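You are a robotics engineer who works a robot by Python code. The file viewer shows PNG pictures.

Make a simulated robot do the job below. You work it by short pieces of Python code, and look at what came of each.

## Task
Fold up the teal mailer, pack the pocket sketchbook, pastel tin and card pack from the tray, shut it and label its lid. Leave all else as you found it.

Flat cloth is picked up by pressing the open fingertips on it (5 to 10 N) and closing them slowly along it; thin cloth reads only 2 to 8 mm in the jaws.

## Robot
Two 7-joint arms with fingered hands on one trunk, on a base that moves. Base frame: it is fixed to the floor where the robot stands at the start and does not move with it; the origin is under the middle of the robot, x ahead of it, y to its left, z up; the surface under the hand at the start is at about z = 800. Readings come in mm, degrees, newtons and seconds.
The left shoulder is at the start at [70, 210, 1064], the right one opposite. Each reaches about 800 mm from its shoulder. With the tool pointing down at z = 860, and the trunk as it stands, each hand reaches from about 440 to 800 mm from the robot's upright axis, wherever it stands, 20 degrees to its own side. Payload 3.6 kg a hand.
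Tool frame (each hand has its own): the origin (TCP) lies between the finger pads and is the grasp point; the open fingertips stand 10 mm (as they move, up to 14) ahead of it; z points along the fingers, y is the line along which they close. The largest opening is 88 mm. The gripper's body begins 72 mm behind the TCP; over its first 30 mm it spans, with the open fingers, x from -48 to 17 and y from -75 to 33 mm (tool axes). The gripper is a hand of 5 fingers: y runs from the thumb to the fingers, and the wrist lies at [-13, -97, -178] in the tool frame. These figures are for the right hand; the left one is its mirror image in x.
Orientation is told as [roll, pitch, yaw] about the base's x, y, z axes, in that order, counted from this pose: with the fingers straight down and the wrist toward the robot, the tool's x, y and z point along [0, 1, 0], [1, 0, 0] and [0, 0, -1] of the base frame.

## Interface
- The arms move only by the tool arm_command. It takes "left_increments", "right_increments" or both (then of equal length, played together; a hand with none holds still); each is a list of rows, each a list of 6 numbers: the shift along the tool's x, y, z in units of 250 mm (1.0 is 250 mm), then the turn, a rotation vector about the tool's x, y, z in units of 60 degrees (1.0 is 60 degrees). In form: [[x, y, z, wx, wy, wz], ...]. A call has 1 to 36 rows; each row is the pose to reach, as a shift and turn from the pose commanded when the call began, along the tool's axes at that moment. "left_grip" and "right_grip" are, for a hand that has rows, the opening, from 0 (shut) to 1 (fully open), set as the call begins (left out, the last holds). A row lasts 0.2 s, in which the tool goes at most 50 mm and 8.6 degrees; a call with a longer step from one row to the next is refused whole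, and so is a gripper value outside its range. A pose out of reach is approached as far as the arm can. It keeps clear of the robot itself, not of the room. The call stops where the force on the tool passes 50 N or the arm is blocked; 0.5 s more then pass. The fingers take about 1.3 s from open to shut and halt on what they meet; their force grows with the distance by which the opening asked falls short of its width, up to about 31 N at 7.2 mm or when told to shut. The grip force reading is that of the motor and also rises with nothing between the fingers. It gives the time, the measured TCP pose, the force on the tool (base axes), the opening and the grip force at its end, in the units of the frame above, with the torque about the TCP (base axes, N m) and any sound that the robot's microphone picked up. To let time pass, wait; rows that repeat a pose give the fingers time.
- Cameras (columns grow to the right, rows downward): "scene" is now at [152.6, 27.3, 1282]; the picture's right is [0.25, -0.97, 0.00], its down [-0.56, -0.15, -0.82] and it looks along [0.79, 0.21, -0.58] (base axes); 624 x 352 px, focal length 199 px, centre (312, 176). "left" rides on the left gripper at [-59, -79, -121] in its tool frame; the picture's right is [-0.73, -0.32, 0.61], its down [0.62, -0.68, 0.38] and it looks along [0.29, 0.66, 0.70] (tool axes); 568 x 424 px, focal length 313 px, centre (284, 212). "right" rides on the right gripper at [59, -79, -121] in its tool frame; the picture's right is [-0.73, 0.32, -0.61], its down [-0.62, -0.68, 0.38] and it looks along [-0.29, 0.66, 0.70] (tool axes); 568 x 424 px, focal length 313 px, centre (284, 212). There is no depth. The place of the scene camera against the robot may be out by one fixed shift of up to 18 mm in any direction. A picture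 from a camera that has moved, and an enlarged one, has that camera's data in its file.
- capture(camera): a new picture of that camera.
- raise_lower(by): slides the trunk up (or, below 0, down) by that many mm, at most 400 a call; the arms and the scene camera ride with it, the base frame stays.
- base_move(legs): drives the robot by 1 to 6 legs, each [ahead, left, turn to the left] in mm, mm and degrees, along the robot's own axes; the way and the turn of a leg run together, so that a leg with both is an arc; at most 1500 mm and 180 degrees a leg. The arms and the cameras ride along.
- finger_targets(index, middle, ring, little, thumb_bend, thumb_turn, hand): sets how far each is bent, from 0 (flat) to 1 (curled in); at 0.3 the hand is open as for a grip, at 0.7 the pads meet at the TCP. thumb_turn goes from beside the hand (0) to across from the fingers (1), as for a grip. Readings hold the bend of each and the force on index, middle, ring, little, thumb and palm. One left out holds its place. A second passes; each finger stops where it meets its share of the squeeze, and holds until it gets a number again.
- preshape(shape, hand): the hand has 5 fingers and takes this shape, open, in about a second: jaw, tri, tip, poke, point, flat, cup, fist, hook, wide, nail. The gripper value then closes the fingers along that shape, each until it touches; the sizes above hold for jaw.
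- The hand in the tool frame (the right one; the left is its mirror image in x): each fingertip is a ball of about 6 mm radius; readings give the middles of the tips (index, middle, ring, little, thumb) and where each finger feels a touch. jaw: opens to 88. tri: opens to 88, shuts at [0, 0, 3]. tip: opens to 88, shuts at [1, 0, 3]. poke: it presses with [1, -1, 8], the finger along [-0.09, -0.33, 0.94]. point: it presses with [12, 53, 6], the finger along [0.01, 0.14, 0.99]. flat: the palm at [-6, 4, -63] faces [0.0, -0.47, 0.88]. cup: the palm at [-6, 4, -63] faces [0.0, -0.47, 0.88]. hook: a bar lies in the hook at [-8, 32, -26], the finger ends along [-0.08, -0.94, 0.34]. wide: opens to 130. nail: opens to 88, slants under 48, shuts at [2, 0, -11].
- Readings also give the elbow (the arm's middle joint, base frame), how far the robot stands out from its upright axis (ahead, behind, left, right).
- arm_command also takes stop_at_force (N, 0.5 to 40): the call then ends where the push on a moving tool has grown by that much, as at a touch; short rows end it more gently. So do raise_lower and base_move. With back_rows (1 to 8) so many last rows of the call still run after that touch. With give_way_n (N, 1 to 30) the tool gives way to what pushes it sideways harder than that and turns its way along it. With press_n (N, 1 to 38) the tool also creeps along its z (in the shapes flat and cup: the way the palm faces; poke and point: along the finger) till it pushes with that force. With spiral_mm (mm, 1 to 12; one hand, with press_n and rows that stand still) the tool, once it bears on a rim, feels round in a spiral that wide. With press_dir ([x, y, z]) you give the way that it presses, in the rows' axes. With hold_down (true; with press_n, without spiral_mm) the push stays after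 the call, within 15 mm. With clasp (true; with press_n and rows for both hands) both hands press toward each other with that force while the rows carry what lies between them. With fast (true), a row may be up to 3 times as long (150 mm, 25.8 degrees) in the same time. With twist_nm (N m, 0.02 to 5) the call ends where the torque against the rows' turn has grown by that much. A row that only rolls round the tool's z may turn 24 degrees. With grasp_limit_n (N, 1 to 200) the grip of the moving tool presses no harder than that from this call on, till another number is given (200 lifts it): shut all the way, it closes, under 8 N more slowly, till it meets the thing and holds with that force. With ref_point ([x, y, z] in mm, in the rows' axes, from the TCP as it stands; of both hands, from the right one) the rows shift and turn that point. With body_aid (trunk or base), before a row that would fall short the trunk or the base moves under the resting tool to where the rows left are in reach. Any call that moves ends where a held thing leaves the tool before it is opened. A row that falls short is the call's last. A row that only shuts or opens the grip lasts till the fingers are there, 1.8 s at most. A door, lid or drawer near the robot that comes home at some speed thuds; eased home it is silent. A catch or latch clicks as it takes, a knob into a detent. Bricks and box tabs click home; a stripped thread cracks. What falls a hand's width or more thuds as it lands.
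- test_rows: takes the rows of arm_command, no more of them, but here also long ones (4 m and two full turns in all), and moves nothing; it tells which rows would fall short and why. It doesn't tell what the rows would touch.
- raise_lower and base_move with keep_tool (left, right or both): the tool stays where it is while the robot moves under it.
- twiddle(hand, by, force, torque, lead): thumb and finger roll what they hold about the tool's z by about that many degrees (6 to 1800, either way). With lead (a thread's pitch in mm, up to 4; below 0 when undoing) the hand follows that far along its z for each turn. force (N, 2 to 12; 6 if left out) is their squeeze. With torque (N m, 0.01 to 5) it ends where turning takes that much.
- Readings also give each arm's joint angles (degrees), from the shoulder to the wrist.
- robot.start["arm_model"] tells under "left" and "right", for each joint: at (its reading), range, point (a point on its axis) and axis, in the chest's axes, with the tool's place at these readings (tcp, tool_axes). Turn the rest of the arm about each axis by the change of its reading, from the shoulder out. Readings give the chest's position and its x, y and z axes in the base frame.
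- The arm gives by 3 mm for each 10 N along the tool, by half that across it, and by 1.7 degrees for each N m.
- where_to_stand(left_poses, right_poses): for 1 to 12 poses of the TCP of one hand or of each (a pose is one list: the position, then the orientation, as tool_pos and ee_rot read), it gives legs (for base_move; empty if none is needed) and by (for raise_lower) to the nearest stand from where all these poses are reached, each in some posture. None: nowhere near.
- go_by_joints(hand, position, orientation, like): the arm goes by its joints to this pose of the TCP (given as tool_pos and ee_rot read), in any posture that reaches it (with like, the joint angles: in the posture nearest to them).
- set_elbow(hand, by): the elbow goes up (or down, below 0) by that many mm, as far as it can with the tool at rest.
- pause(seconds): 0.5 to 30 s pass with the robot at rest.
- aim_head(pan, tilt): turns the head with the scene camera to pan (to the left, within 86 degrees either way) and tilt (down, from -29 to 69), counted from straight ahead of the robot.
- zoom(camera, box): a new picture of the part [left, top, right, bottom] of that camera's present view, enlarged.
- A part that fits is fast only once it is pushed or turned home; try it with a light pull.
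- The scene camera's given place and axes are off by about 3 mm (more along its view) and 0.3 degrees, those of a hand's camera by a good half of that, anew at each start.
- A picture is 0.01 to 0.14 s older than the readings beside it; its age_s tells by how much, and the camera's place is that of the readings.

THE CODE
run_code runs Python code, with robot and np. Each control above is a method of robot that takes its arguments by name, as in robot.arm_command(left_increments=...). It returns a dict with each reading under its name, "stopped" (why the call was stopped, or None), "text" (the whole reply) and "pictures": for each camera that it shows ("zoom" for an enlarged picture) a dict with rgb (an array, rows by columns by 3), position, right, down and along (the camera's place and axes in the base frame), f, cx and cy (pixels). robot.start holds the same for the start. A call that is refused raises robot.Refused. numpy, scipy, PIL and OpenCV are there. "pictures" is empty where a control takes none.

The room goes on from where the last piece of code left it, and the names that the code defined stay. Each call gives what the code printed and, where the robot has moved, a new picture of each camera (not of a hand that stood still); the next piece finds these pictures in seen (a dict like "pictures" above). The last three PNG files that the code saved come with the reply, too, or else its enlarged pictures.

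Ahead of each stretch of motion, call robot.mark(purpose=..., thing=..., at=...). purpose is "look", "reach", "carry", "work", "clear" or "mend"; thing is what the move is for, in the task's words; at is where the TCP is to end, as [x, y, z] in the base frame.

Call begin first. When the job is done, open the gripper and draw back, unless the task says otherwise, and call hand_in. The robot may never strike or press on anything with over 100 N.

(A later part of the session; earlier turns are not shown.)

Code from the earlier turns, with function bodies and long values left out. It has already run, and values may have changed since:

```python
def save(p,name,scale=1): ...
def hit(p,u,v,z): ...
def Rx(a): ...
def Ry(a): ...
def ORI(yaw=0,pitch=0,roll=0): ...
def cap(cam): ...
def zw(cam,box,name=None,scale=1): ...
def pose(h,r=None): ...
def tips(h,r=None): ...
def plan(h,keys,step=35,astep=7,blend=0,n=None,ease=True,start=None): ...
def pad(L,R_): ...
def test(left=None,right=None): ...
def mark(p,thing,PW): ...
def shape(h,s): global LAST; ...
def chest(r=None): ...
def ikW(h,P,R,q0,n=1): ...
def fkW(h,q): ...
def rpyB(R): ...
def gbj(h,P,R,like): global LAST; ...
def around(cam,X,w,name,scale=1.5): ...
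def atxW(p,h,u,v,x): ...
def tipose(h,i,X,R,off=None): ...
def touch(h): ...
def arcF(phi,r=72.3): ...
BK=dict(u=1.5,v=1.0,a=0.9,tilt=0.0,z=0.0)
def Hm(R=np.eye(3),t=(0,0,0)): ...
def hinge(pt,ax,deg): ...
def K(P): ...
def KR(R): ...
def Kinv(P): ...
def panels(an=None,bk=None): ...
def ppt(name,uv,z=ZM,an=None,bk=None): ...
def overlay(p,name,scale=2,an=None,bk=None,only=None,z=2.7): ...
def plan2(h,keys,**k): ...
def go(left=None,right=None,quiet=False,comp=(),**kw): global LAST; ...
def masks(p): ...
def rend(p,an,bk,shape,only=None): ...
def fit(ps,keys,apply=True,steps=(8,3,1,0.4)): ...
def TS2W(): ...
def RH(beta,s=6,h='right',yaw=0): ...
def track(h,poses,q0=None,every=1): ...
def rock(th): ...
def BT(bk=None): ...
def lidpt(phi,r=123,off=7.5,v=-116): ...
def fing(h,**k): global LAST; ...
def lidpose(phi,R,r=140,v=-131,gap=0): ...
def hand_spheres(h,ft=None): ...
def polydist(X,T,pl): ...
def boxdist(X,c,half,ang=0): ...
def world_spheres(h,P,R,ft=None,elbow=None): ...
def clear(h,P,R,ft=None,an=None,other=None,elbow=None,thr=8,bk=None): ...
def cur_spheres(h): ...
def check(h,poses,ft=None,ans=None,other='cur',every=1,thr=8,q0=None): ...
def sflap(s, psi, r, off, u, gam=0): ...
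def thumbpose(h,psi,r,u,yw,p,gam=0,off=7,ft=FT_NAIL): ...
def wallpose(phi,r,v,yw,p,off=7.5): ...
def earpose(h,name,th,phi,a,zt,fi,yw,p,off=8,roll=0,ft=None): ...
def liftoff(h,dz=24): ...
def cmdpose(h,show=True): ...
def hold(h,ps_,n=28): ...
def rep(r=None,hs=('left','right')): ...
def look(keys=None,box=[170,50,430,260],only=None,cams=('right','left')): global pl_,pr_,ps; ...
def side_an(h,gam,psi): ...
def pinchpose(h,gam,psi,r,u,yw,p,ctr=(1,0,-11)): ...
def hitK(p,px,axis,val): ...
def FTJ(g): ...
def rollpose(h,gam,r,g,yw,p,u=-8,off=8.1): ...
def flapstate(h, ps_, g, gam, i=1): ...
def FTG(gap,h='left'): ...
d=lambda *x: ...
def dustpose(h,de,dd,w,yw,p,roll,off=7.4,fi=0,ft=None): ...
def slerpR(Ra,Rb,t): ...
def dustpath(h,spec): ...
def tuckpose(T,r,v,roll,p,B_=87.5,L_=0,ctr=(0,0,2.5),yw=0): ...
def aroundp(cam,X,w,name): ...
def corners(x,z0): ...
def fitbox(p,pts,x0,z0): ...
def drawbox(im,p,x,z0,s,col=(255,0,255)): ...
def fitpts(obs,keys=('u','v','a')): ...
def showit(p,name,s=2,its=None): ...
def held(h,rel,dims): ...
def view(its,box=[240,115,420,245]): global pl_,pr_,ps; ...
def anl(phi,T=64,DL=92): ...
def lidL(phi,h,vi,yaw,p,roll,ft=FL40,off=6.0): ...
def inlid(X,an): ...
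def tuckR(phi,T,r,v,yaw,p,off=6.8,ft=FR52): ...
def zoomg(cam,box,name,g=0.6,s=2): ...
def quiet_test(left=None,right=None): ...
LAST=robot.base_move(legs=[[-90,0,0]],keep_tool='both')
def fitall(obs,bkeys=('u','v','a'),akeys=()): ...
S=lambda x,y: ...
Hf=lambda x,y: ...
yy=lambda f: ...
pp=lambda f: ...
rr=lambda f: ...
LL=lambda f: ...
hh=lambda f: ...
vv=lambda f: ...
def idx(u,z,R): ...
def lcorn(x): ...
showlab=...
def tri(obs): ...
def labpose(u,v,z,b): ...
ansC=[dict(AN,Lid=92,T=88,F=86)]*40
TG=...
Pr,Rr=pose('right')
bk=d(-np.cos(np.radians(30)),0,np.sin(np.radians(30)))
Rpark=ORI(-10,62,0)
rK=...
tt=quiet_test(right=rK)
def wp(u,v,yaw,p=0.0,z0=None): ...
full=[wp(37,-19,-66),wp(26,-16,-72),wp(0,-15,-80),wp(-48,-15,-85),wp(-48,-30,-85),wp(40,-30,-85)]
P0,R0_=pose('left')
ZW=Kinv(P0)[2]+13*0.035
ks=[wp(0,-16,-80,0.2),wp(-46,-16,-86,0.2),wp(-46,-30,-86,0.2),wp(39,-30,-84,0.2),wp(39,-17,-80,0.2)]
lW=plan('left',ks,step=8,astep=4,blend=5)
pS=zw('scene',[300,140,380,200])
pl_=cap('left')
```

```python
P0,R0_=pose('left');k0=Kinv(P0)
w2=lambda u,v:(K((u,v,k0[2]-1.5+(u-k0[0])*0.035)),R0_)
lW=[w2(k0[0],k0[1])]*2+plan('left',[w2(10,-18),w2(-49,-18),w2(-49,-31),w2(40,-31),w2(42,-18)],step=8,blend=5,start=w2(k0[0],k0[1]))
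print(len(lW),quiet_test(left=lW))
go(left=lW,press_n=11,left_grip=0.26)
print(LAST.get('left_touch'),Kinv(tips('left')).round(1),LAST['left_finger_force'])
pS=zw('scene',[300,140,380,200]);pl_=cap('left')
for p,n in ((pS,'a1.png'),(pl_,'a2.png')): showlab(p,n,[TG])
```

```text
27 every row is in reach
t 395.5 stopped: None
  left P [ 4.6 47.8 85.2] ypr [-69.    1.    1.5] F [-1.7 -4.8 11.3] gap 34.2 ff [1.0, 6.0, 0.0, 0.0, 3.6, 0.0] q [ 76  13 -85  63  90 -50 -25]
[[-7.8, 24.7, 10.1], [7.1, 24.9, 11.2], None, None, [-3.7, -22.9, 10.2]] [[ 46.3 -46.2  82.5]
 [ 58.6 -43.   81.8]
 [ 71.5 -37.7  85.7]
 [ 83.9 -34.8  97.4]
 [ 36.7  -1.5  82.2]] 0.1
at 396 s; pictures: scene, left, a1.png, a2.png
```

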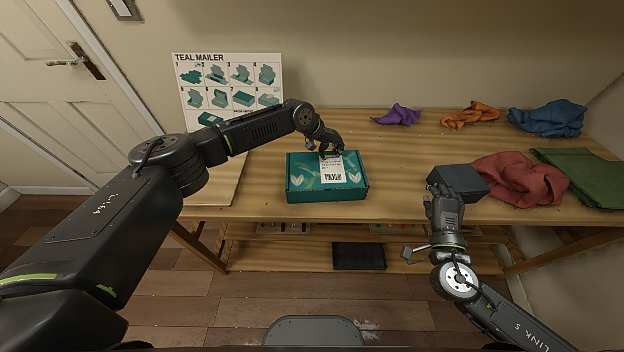

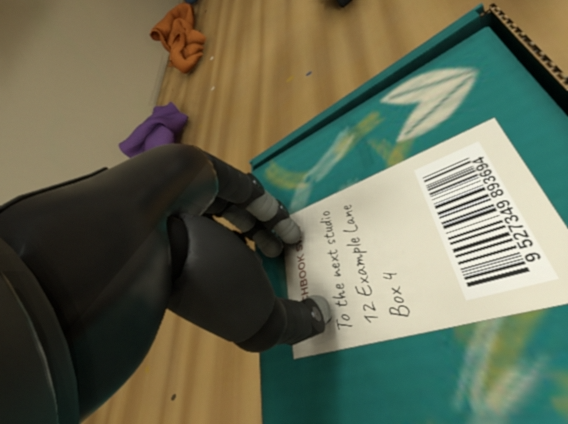

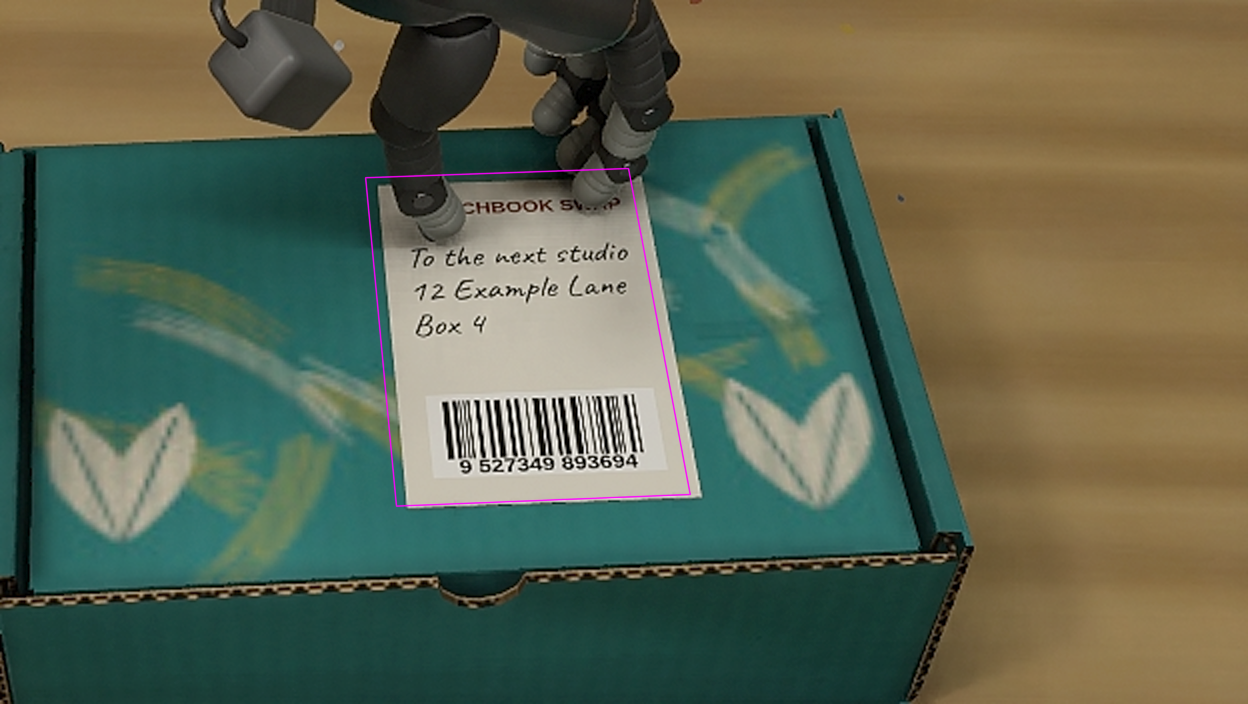

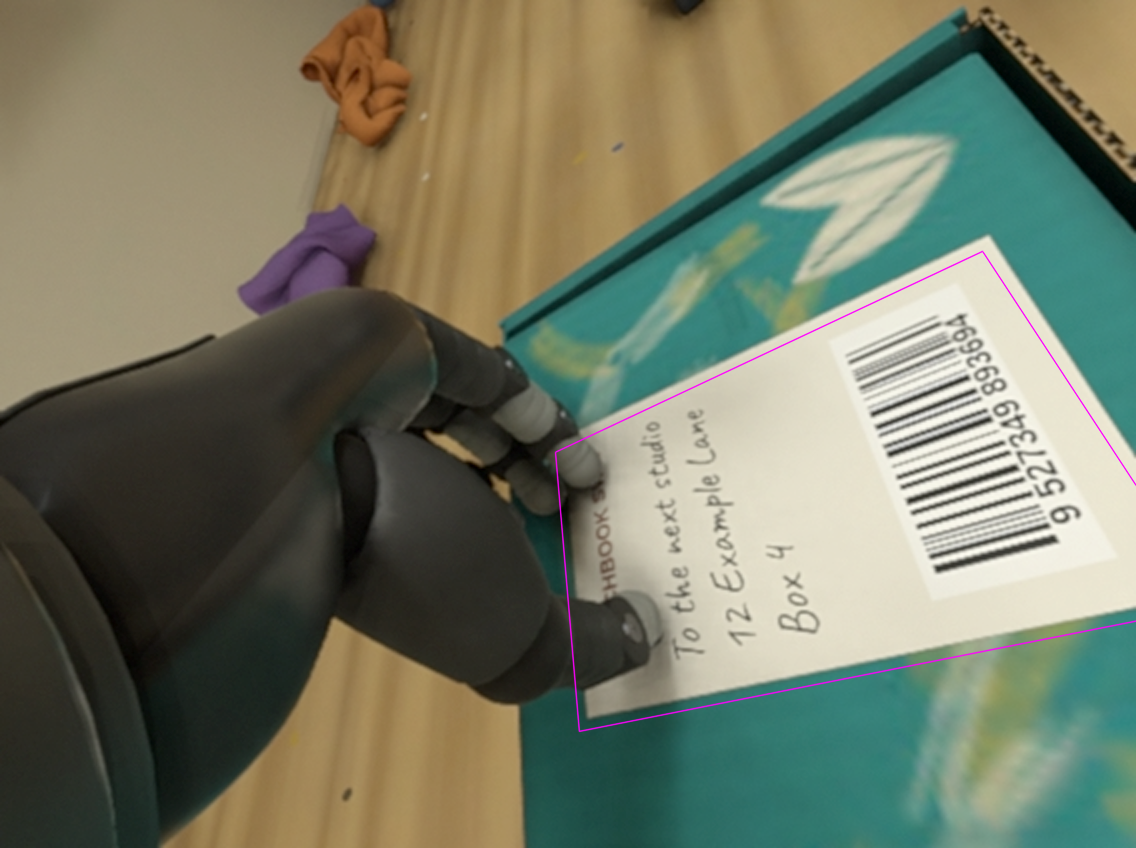

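```python
P0,R0_=pose('left');k0=Kinv(P0)
w3=lambda u,v:(K((u,v,k0[2]+(u-k0[0])*0.035)),R0_)
lW=plan('left',[w3(30,0),w3(27,19),w3(-56,19)],step=8,blend=5)
print(len(lW),quiet_test(left=lW))
go(left=lW,press_n=12,left_grip=0.29)
print(LAST.get('left_touch'),Kinv(tips('left')).round(1))
pS=zw('scene',[300,140,380,200]);showlab(pS,'a1.png',[TG])
```

```text
17 every row is in reach
t 399.5 stopped: None
  left P [-96.   82.9  84.3] ypr [-68.7   1.1   1.6] F [ 4.1  0.  11.7] gap 39.2 ff [10.0, 0.1, 0.0, 0.0, 1.8, 0.1] q [ 74  30 -88  99  74 -48  -1]
[[-6.7, 28.7, 9.9], None, None, None, [-4.2, -28.9, 10.2]] [[-50.7  -6.8  81.9]
 [-38.8  -2.2  81.8]
 [-25.3   2.8  85.2]
 [-14.8   5.2  96.5]
 [-64.4  43.5  81.1]]
at 400 s; pictures: scene, left, a1.png
```

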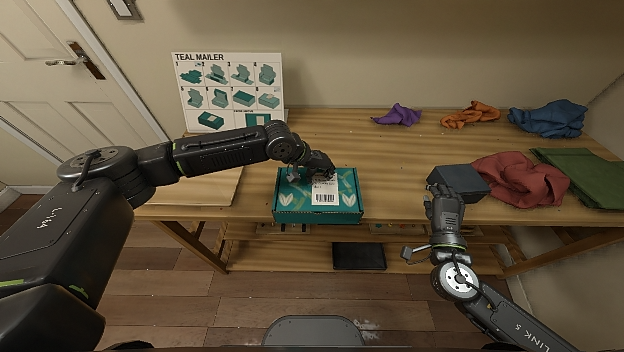

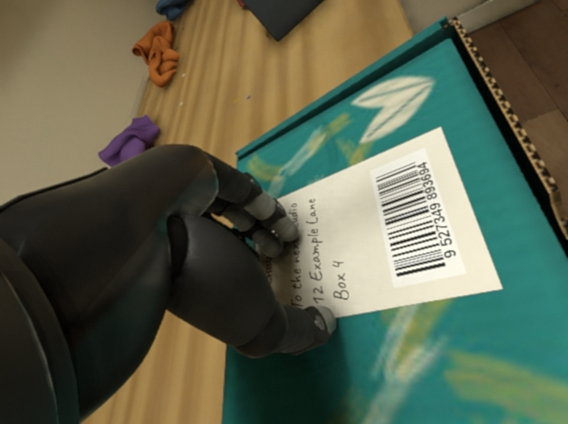

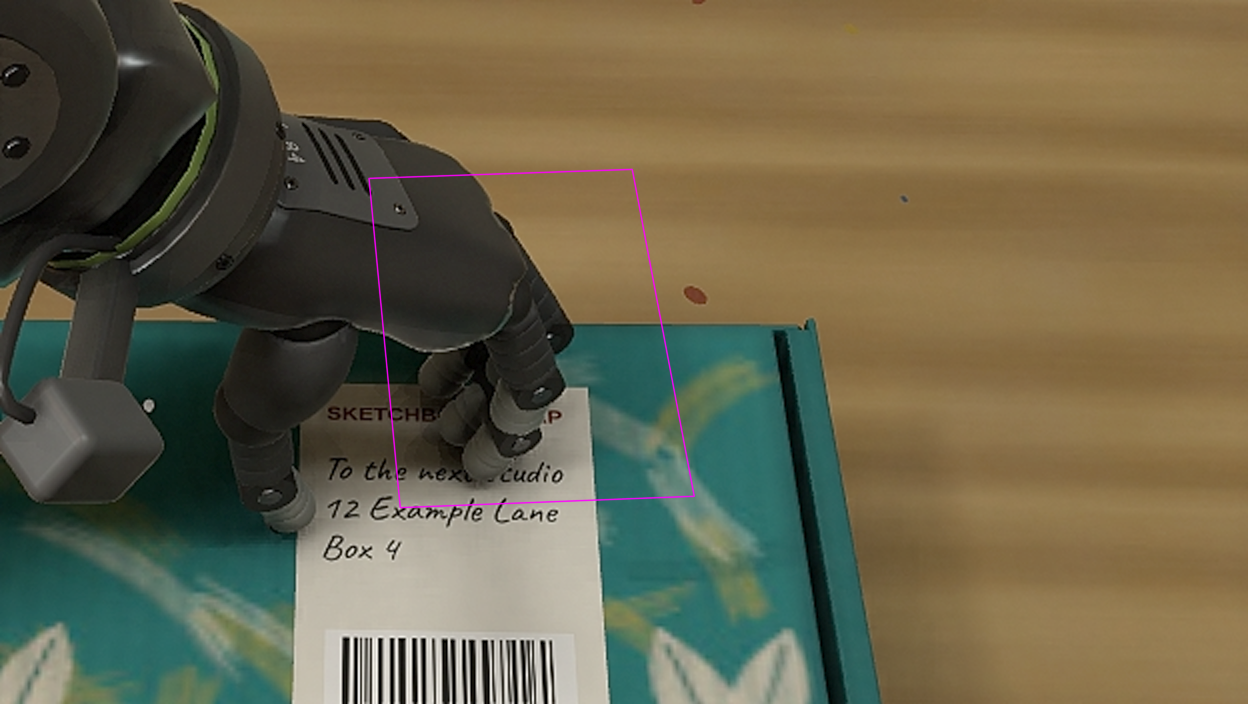

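```python
P0,R0_=pose('left');Pm0=P0.copy()
mark('mend','teal mailer',P0+[80,-20,0])
go(left=[(P0+[x,-x/4,0],R0_) for x in (4,12,21,29,35)],press_n=12,hold_down=True)
print(LAST.get('left_touch'))
pS=zw('scene',[260,140,390,230],'a1.png',2)
```

```text
t 401.1 stopped: None
  left P [-64.   76.9  84.6] ypr [-68.9   1.2   1.3] F [-4.1  3.5 12.4] gap 38.0 ff [11.4, 1.5, 0.0, 0.0, 4.4, 0.1] q [ 74  25 -86  88  80 -49  -9]
   > left_still pressing with: 12
[[-8.1, 25.5, 10.3], [7.2, 24.9, 9.6], None, None, [-0.7, -30.8, 10.3]]
at 401 s; pictures: scene, left, a1.png
```

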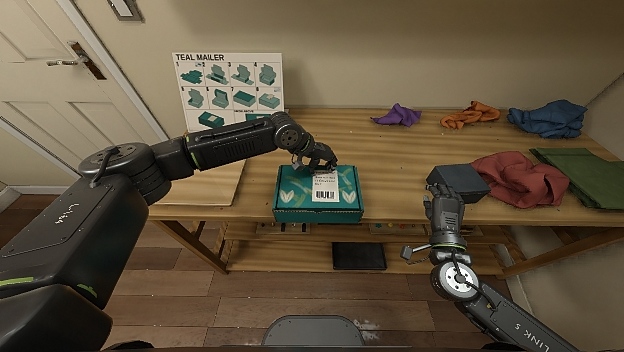

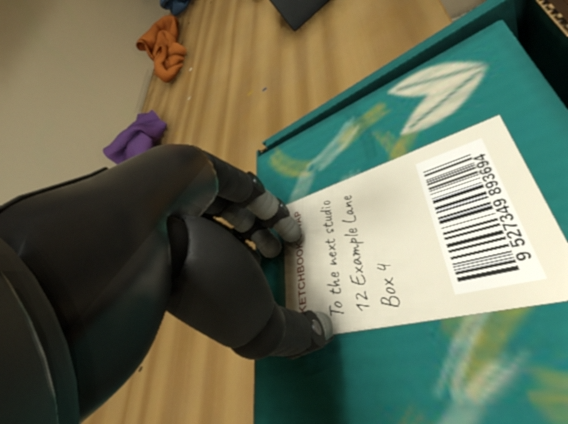

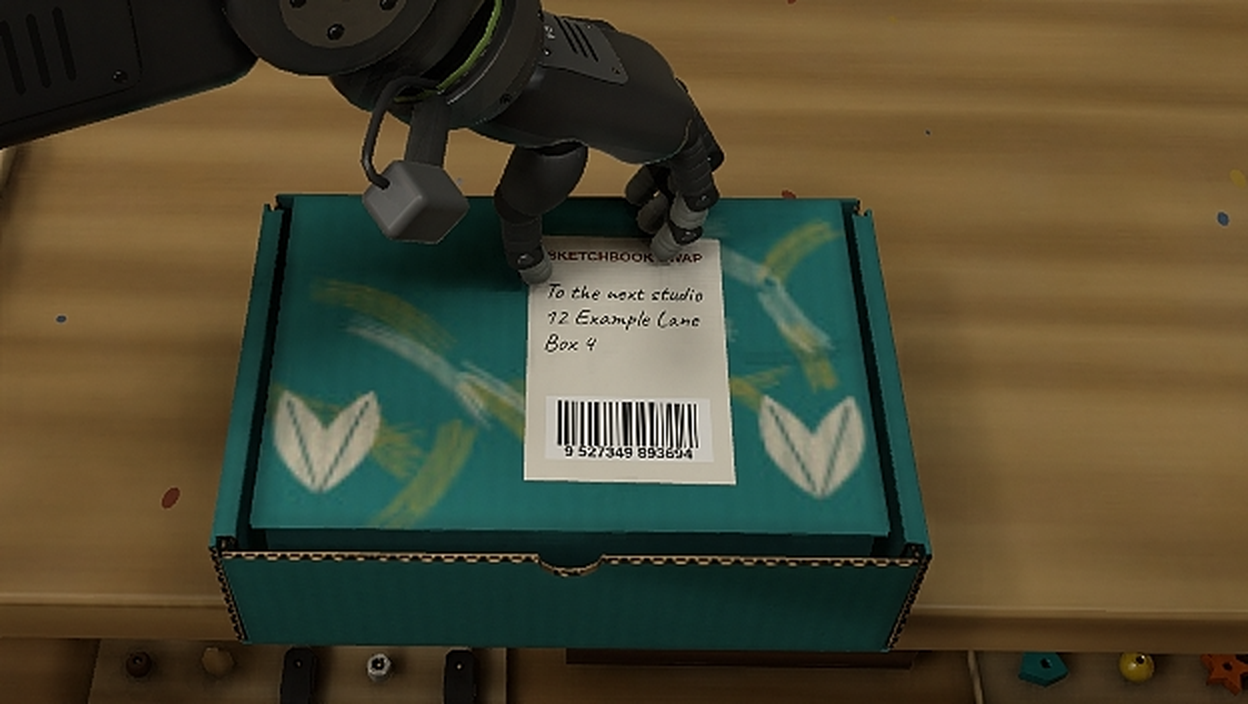

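```python
fitall([(pS,(-80,124,0),Hf(243,643)),(pS,(-80,-124,0),Hf(888,651)),(pS,(-81,124,75),Hf(209,548)),(pS,(-81,-124,75),Hf(931,554)),(pS,(80.5,124,75),Hf(263,205)),(pS,(80.5,-124,75),Hf(872,212))])
for nm,px,z in (('lid FL',(251,528),70.5),('lid FR',(888,535),70.5),('lid BL',(294,196),75),('lid BR',(843,200),75)): print(nm,Kinv(hit(pS,px[0]/2,px[1]/2,z)).round(1))
P0,R0_=pose('left')
go(left=[(P0+d(x,0,0),R0_) for x in (-3,-8,-13,-16,-16)],press_n=8,hold_down=True)
print(LAST.get('left_touch'))
pS=zw('scene',[260,140,390,230],'a1.png',2)
```

```text
{'u': -114.5, 'v': 91.6, 'a': 0.0} {} [-0.9  0.7  0.7  0.6  0.5 -0.  -0.2  0.8  0.9 -1.  -1.1 -1.4]
lid FL [-70.3 111.9  70.5]
lid FR [ -70.2 -111.7   70.5]
lid BL [ 84.3 112.6  75. ]
lid BR [  85.2 -113.9   75. ]
t 402.7 stopped: None
  left P [-76.6  75.2  85. ] ypr [-68.8   1.    1.6] F [ 3.3 -1.4  9. ] gap 37.0 ff [5.3, 2.6, 0.0, 0.1, 6.3, 0.1] q [ 74  27 -86  93  77 -49  -5]
   > left_still pressing with: 8
[[-6.6, 28.8, 9.9], [5.9, 25.3, 10.6], None, None, [-2.5, -25.9, 8.8]]
at 403 s; pictures: scene, left, a1.png
```

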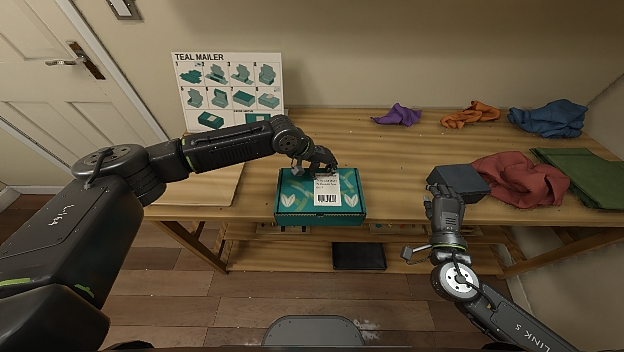

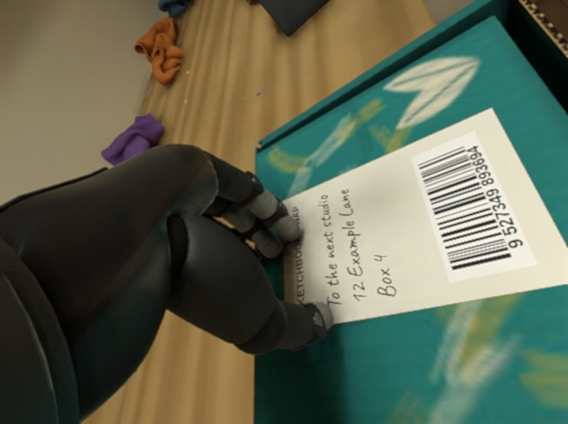

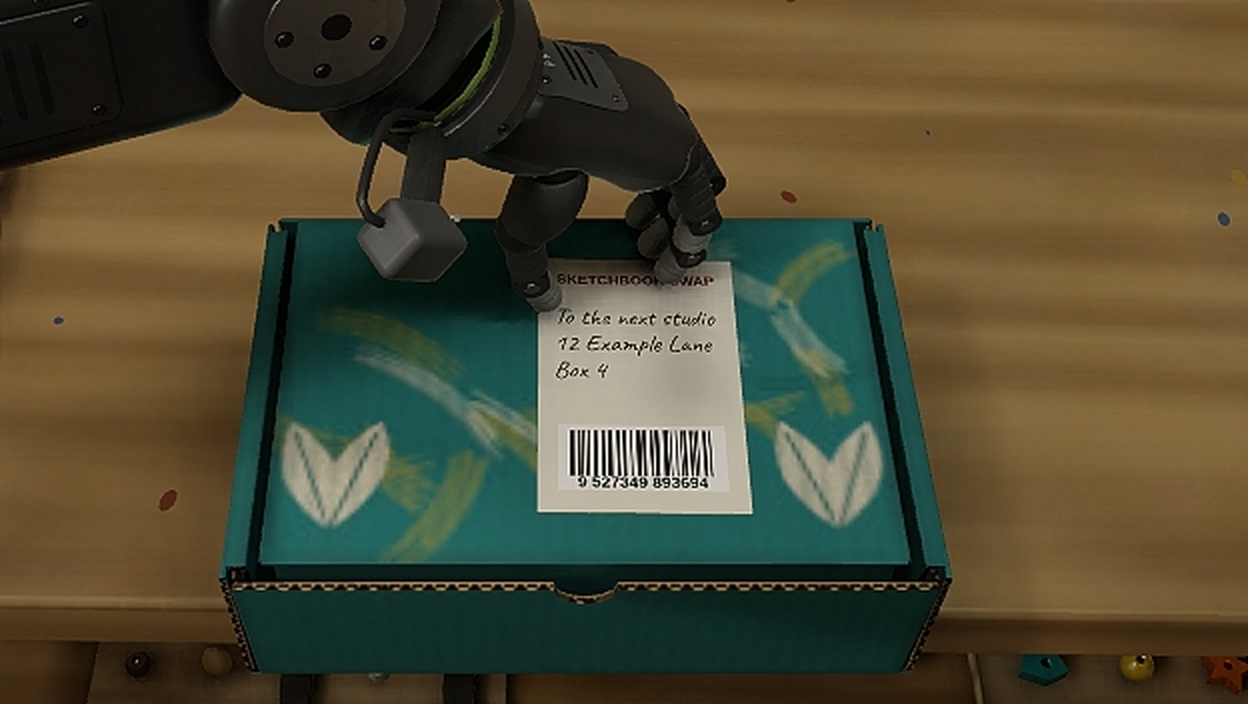

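```python
fitall([(pS,(-80,124,0),Hf(251,672)),(pS,(-80,-124,0),Hf(909,672)),(pS,(-81,124,75),Hf(220,578)),(pS,(-81,-124,75),Hf(951,577)),(pS,(80.5,124,75),Hf(269,226)),(pS,(80.5,-124,75),Hf(884,226))])
for nm,px,z in (('lid FL',(260,563),70.5),('lid FR',(908,563),70.5),('lid BL',(297,220),75),('lid BR',(852,219),75),('F top',(400,586),74),('lab NL',(537,512),71),('lab NR',(753,514),71),('lab FR',(731,261),74.5)): print(nm,Kinv(hit(pS,px[0]/2,px[1]/2,z)).round(1))
P0,R0_=pose('left');print(Kinv(tips('left')).round(1))
Rl2=R0_@Rx(0);Rl2=KR(Ry(-2)@ORI(-68,-2.2,0))
ftl=np.array(LAST['left_fingertips']);zl=Kinv(tips('left')[0])[2]
pl2=tipose('left',0,K((38,-6,zl)),Rl2,ftl[0]);print(Kinv(pl2[0]+ftl@Rl2.T).round(1))
lM=[(P0+[0,0,5],R0_)]+plan('left',[(P0+[0,0,10],R0_),(pl2[0]+[0,0,10],Rl2),(pl2[0]+[0,0,3],Rl2)],step=10,blend=5,start=(P0+[0,0,5],R0_))
ftr=np.array(LAST['right_fingertips'])
for yaw in (5,15):
    Rp=KR(ORI(yaw,58,0));ctr=(ftr[0]+ftr[1])/2
    pp_=lambda u:(K((u,-3,50))-Rp@ctr,Rp)
    rM=plan('right',[((-228,-85,90),ORI(yaw/2,60,0)),(K((-118,-50,48)),Rp),pp_(-104)],step=36,blend=25)
    rN=plan('right',[pp_(-3)],step=9,start=rM[-1])
    check('right',rM,ans=ansC,other='cur',thr=14,every=2)
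    print(yaw,len(lM),len(rM),len(rN),quiet_test(right=rM+rN))
```

```text
{'u': -123.3, 'v': 86.2, 'a': 0.7} {} [ 0.   0.6 -0.2  0.7  0.5  0.2  0.2  0.7  0.5 -1.2 -1.  -1. ]
lid FL [-72.5 112.4  70.5]
lid FR [ -72.4 -111.4   70.5]
lid BL [ 82.2 113.3  75. ]
lid BR [  82.9 -112.3   75. ]
F top [-83.2  63.3  74. ]
lab NL [-52.4  16.6  71. ]
lab NR [-53.2 -59.6  71. ]
lab FR [ 60.9 -61.3  74.5]
[[ 51.1 -38.2  82.6]
 [ 64.2 -32.9  81.8]
 [ 77.5 -26.7  85.9]
 [ 87.8 -23.8  97.1]
 [ 38.2  10.4  82.7]]
[[38.  -6.  82.6]
 [50.9 -0.3 81.9]
 [64.1  6.1 86.1]
 [74.5  8.8 97.3]
 [23.8 42.3 84.8]]
0 [-179. -174.  123.] q [-34  36  -7 135 -78 -38  98]  []
2 [-210. -119.  102.] q [-34  43 -22 135 -86 -46 103]  []
4 [-231.  -60.   81.] q [-28  41 -36 133 -91 -49 101]  []
6 [-237.    3.   59.] q [-23  32 -45 127 -95 -49  96]  ['F-tip1 13']
8 [-239.   68.   43.] q [-19  21 -52 119 -98 -50  93]  []
9 [-238.   83.   41.] q [-18  19 -53 117 -99 -50  92]  ['F-tip1 14']
5 7 10 13 every row is in reach
0 [-179. -174.  123.] q [-35  37  -7 135 -78 -38  99]  []
2 [-209. -119.  103.] q [-33  48 -22 135 -86 -46 108]  []
4 [-231.  -60.   81.] q [-26  49 -38 133 -91 -49 107]  []
6 [-237.    2.   59.] q [-19  41 -48 128 -92 -47 102]  ['F-tip2 12', 'F-tip1 12']
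8 [-239.   66.   43.] q [-14  31 -54 122 -93 -45  97]  ['F-tip2 13', 'F-tip1 14']
9 [-238.   81.   41.] q [-14  28 -55 120 -94 -45  95]  ['F-tip2 12', 'F-tip1 13']
15 7 10 13 every row is in reach
at 403 s; pictures: scene
```

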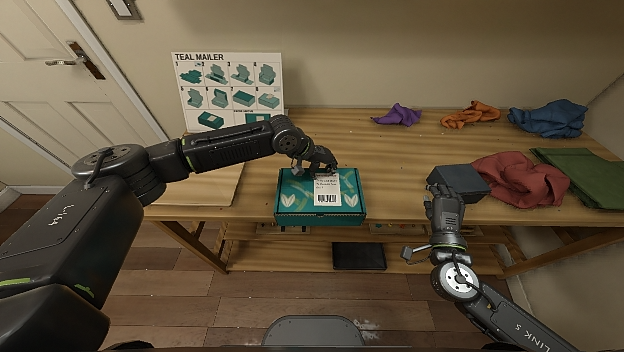

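```python
Rp=KR(ORI(3,58,0))
rM=plan('right',[((-232,-85,90),ORI(0,60,0)),(K((-120,-50,48)),Rp),pp_(-100)],step=36,blend=25)
rN=plan('right',[pp_(-3)],step=9,start=rM[-1])
mark('mend','teal mailer',rN[-1][0])
go(left=lM,right=rM,comp=['left','right'])
P0,R0_=pose('left')
go(left=[(P0+[0,0,-2.5],R0_)]+[(P0+[0,0,-4],R0_)]*3,press_n=8,hold_down=True)
print(Kinv(tips('left')).round(1),Kinv(tips('right')).round(1))
pS=zw('scene',[260,140,390,230],'a1.png',2)
```

```text
cmd offset left [-1.8  1.9 -4.6]
cmd offset right [-0.4  1.3 -0.6]
t 405.4 stopped: None
  left P [-90.6 107.9  89.4] ypr [-67.4  -1.9   2. ] F [0.1 0.2 0.4] gap 36.7 ff [0.1, 0.1, 0.0, 0.0, 0.0, 0.0] q [ 75  32 -87  99  76 -52  -2]
  right P [-233.8   85.    39.3] ypr [ 4.1 58.1 -0.5] F [ 0.3  0.4 -0.5] gap 12.0 ff [0.0, 0.0, 0.0, 0.0, 0.1, 0.0] q [ -20   15  -50  116 -102  -48   92]
t 406.8 stopped: None
  left P [-90.4 105.7  85.8] ypr [-67.5  -1.3   1.9] F [-0.4 -0.3  8. ] gap 37.7 ff [8.7, 0.0, 0.1, 0.0, 0.1, 0.0] q [ 74  32 -87  98  75 -51  -2]
   > left_still pressing with: 8
[[37.6 -6.  82.5]
 [51.  -0.3 82.4]
 [64.4  4.6 85.8]
 [74.7  7.3 97. ]
 [24.1 42.1 83.7]] [[-100.5    5.2   47.8]
 [ -99.8   -8.5   48.4]
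 [-102.   -22.4   50.7]
 [-109.   -36.3   57.2]
 [-115.4   -0.2   26.2]]
at 407 s; pictures: scene, right, left, a1.png
```

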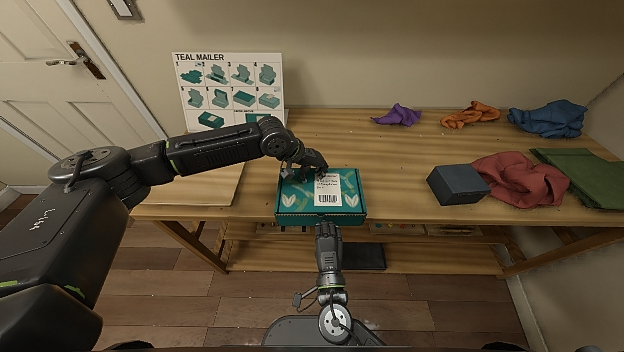

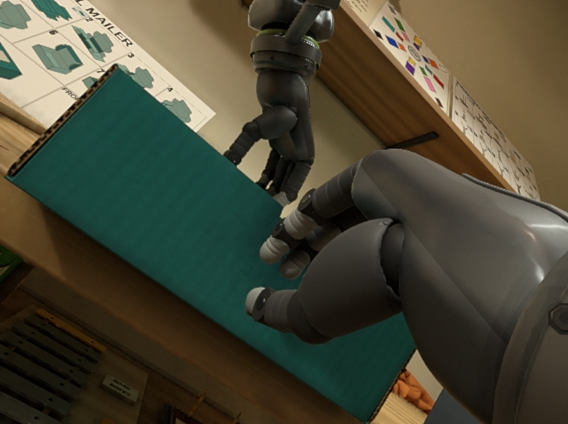

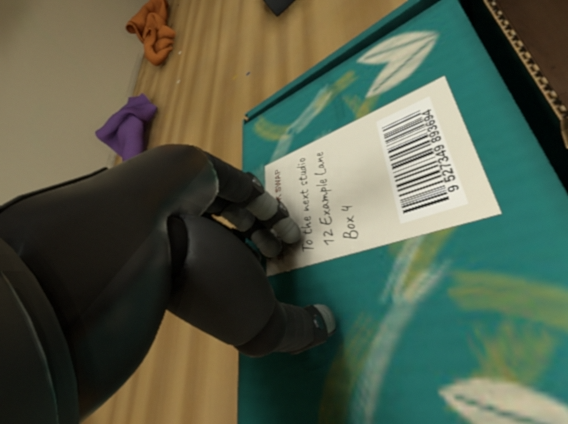

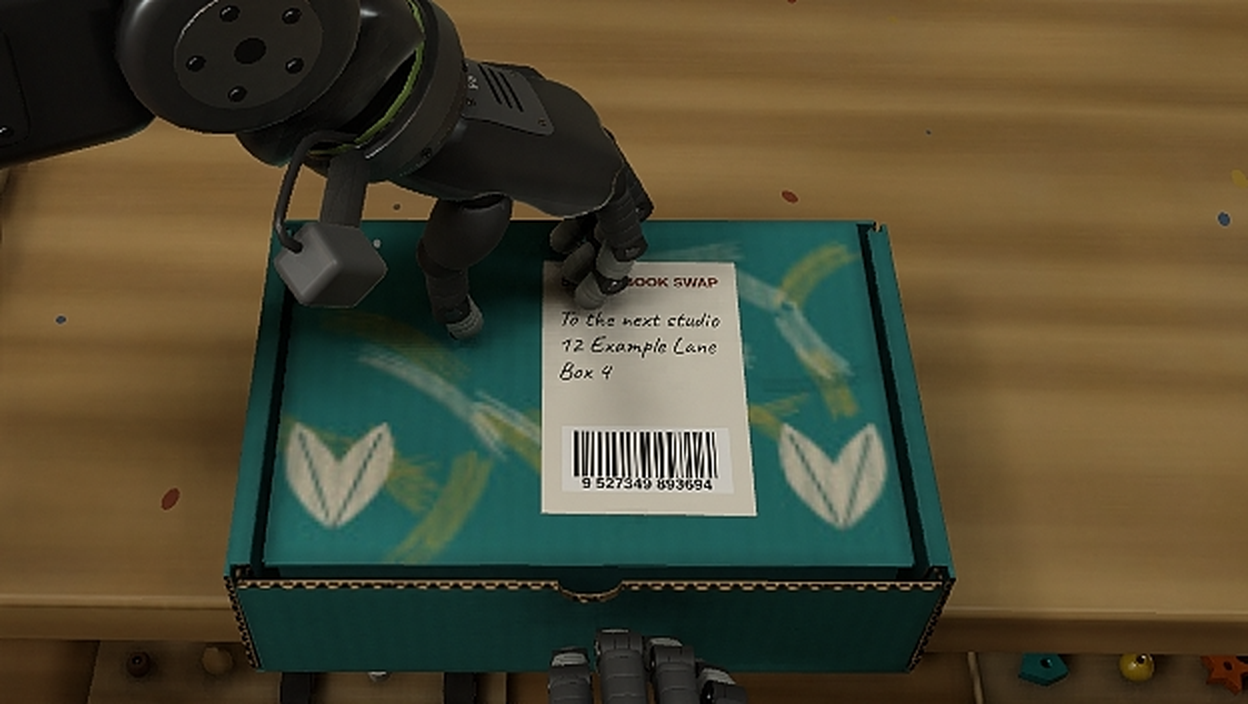

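```python
rN=plan('right',[(pp_(-5)[0]+d(0,-1,0),Rp)],step=9)
go(right=rN,stop_at_force=15);rep(hs=['left'])
print(LAST.get('left_touch'),LAST.get('right_touch'))
pS=zw('scene',[260,130,390,220],'a1.png',2)
```

```text
t 411.2 stopped: None
  right P [-142.    82.1   43.2] ypr [ 3.5 58.3  0.3] F [-5.5  1.8 -1. ] gap 13.4 ff [1.5, 4.2, 0.0, 0.1, 0.0, 0.1] q [ -7  12 -45 109 -89 -43  88]
   > left_still pressing with: 8
t 411.2 stopped: None
  left P [-90.4 106.2  83.3] ypr [-67.2  -1.4   1.7] F [ 1.  -1.1  7.7] gap 37.9 ff [5.3, 1.0, 0.0, 0.0, 0.1, 0.1] q [ 74  32 -86  98  75 -51  -2]
   > left_still pressing with: 8
[[-7.9, 27.0, 10.2], [5.7, 24.2, 9.9], None, None, None] [[6.2, 14.1, 9.9], [-7.3, 18.1, 6.5], None, None, None]
at 411 s; pictures: scene, right, a1.png
```

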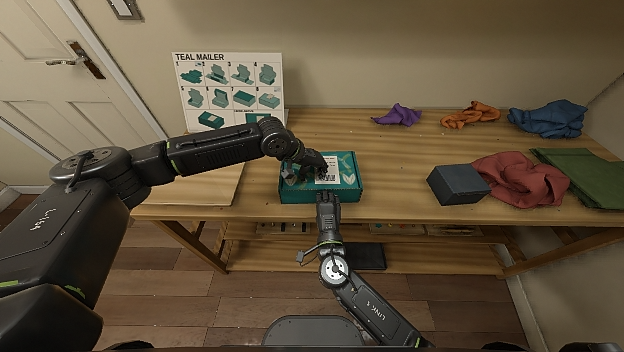

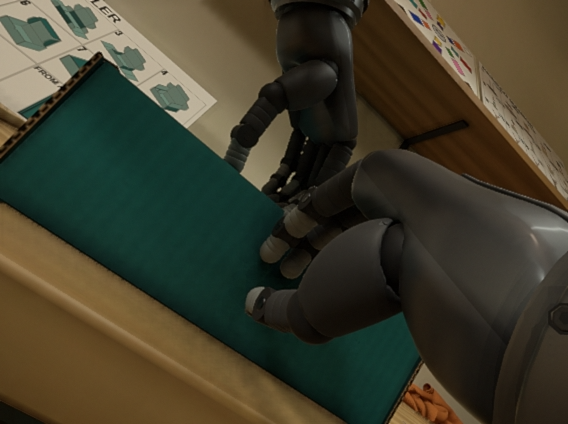

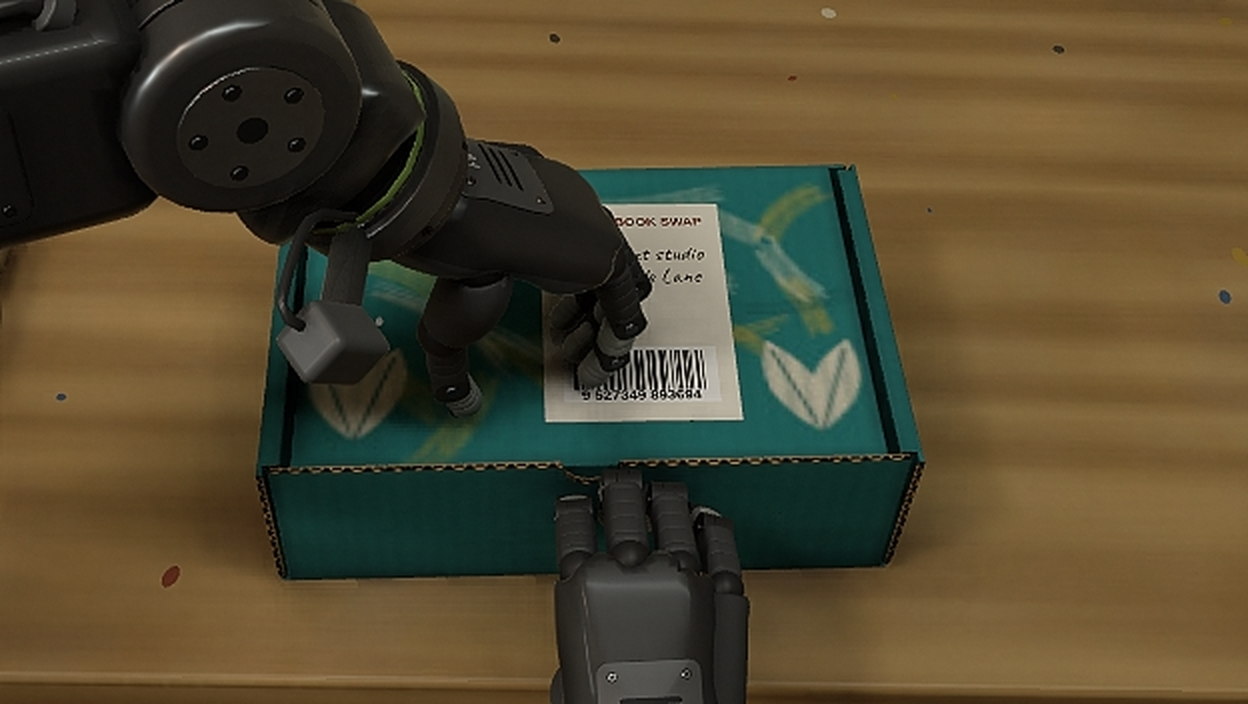

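```python
Pl,Rl_=pose('left');Pr,Rr=pose('right')
l8=[(Pl+[0,0,6],Rl_),(Pl+[0,2,18],Rl_),(Pl+[-2,10,38],Rl_),(Pl+[-5,25,55],Rl_)]
r8=[(Pr+[-5,0,0],Rr),(Pr+[-15,0,5],Rr),(Pr+[-28,-6,22],Rr),(Pr+[-38,-20,45],Rr)]
l9=plan('left',[((-150,340,200),ORI(-25,15,-10))],step=36,astep=6,start=l8[-1])
r9=plan('right',[((-195,-60,125),ORI(0,58,0)),((-190,-200,165),ORI(-8,55,0))],step=36,astep=6,blend=30,start=r8[-1])
a,b=pad(list(l9),list(r9));tt=quiet_test(left=l8+a,right=r8+b);print(tt)
BK.update(u=-43,v=84,a=2.5)
check('left',l9,ft=FTG(88,'left'),ans=ansC,other=None,thr=25,every=3);check('right',r9,ft=FTG(88,'right'),ans=ansC,other=None,thr=25,every=2)
if 'every row' in tt:
    mark('clear','teal mailer',l9[-1][0])
    go(left=l8,right=r8,comp=['left','right'])
    go(left=a,right=b,left_grip=0.68,right_grip=1.0)
    pS=zoomg('scene',[260,130,390,220],'a1.png',0.85);zoomg('left',[0,0,568,424],'a2.png',0.85);save(cap('scene'),'a3.png',2)
```

```text
right hand would fall short: row 11, 12, 13 (row 11: joint 4 at its end (1 is at the shoulder); short by 21.0 mm and 1.0 degrees; the last pose is in reach with the trunk moved by 50.0 mm; with body_a
0 [-99. 146. 143.] q [ 84  40 -91 106  83 -50   1]  []
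3 [-120.  224.  166.] q [ 77  59 -82 120  76 -48  13]  []
6 [-140.  302.  189.] q [ 61  77 -64 128  75 -43  21]  []
8 [-150.  340.  200.] q [ 44  86 -47 130  76 -37  24]  []
0 [-182.   44.   94.] q [-14  19 -43 126 -81 -45  78]  []
2 [-190.  -21.  113.] q [-21  27 -35 135 -76 -44  78]  []
4 [-194.  -86.  133.] q [-28  35 -23 141 -68 -43  79]  []
6 [-192. -152.  151.] q [-36  22   1 144 -47 -26  62] ERR 3 []
8 [-190. -200.  165.] q [-37  26  11 144 -36 -26  60] ERR 6 []
at 411 s; pictures: scene
```

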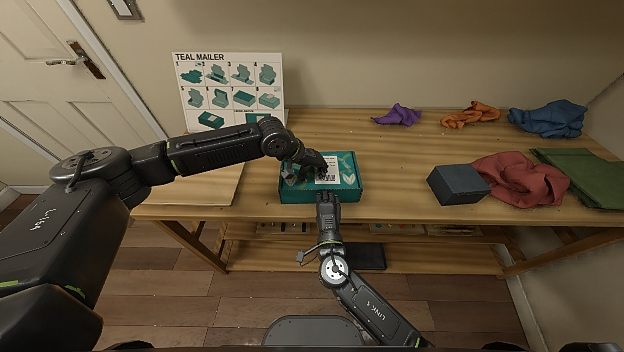

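```python
r9=plan('right',[((-186,-50,105),ORI(0,60,0)),((-175,-180,122),ORI(-8,62,0))],step=36,astep=6,blend=30,start=r8[-1])
a,b=pad(list(l9),list(r9));tt=quiet_test(left=l8+a,right=r8+b);print(tt)
check('right',r9,ft=FTG(88,'right'),ans=ansC,other=None,thr=25,every=2)
if 'every row' in tt:
    mark('clear','teal mailer',l9[-1][0])
    go(left=l8,right=r8,comp=['left','right'])
    go(left=a,right=b,left_grip=0.68,right_grip=1.0)
    pS=zoomg('scene',[260,130,390,220],'a1.png',0.85);zoomg('left',[0,0,568,424],'a2.png',0.85);save(cap('scene'),'a3.png',2)
```

```text
every row is in reach
0 [-181.   43.   91.] q [-14  19 -43 125 -82 -45  79]  []
2 [-185.  -26.  101.] q [-20  28 -35 131 -81 -43  84]  []
4 [-182.  -95.  111.] q [-26  35 -23 134 -79 -43  92]  []
6 [-176. -164.  120.] q [-33  35  -8 134 -78 -37  98]  []
7 [-175. -180.  122.] q [-35  26  -1 134 -78 -27  95]  []
cmd offset left [ 0.4  0.8 -4.1]
cmd offset right [ 3.5 -0.1 -0.4]
t 412.8 stopped: None
  left P [-96.  130.6 140.2] ypr [-67.2  -1.9   1.7] F [0.2 0.1 0.3] gap 37.3 ff [0.1, 0.0, 0.0, 0.0, 0.1, 0.0] q [ 79  37 -83 104  81 -58  -2]
  right P [-178.7   62.4   88. ] ypr [ 3.5 58.   0.4] F [-0.5 -0.8 -0.6] gap 13.5 ff [0.0, 0.0, 0.1, 0.1, 0.0, 0.0] q [-14  16 -45 124 -83 -44  77]
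t 415.1 stopped: None
  left P [-150.   340.6  200.8] ypr [-25.   15.   -9.8] F [ 0.2 -0.6 -0.3] gap 81.5 ff [0.0, 0.0, 0.0, 0.1, 0.0, 0.0] q [ 70  87 -74 131  76 -36  25]
  right P [-177.2 -181.   124. ] ypr [-8.4 61.9  0.1] F [-0.8 -0.   0.4] gap 79.2 ff [0.0, 0.0, 0.0, 0.0, 0.1, 0.1] q [-33  47 -12 134 -76 -49 104]
at 418 s; pictures: scene, right, left, a1.png, a2.png, a3.png
```

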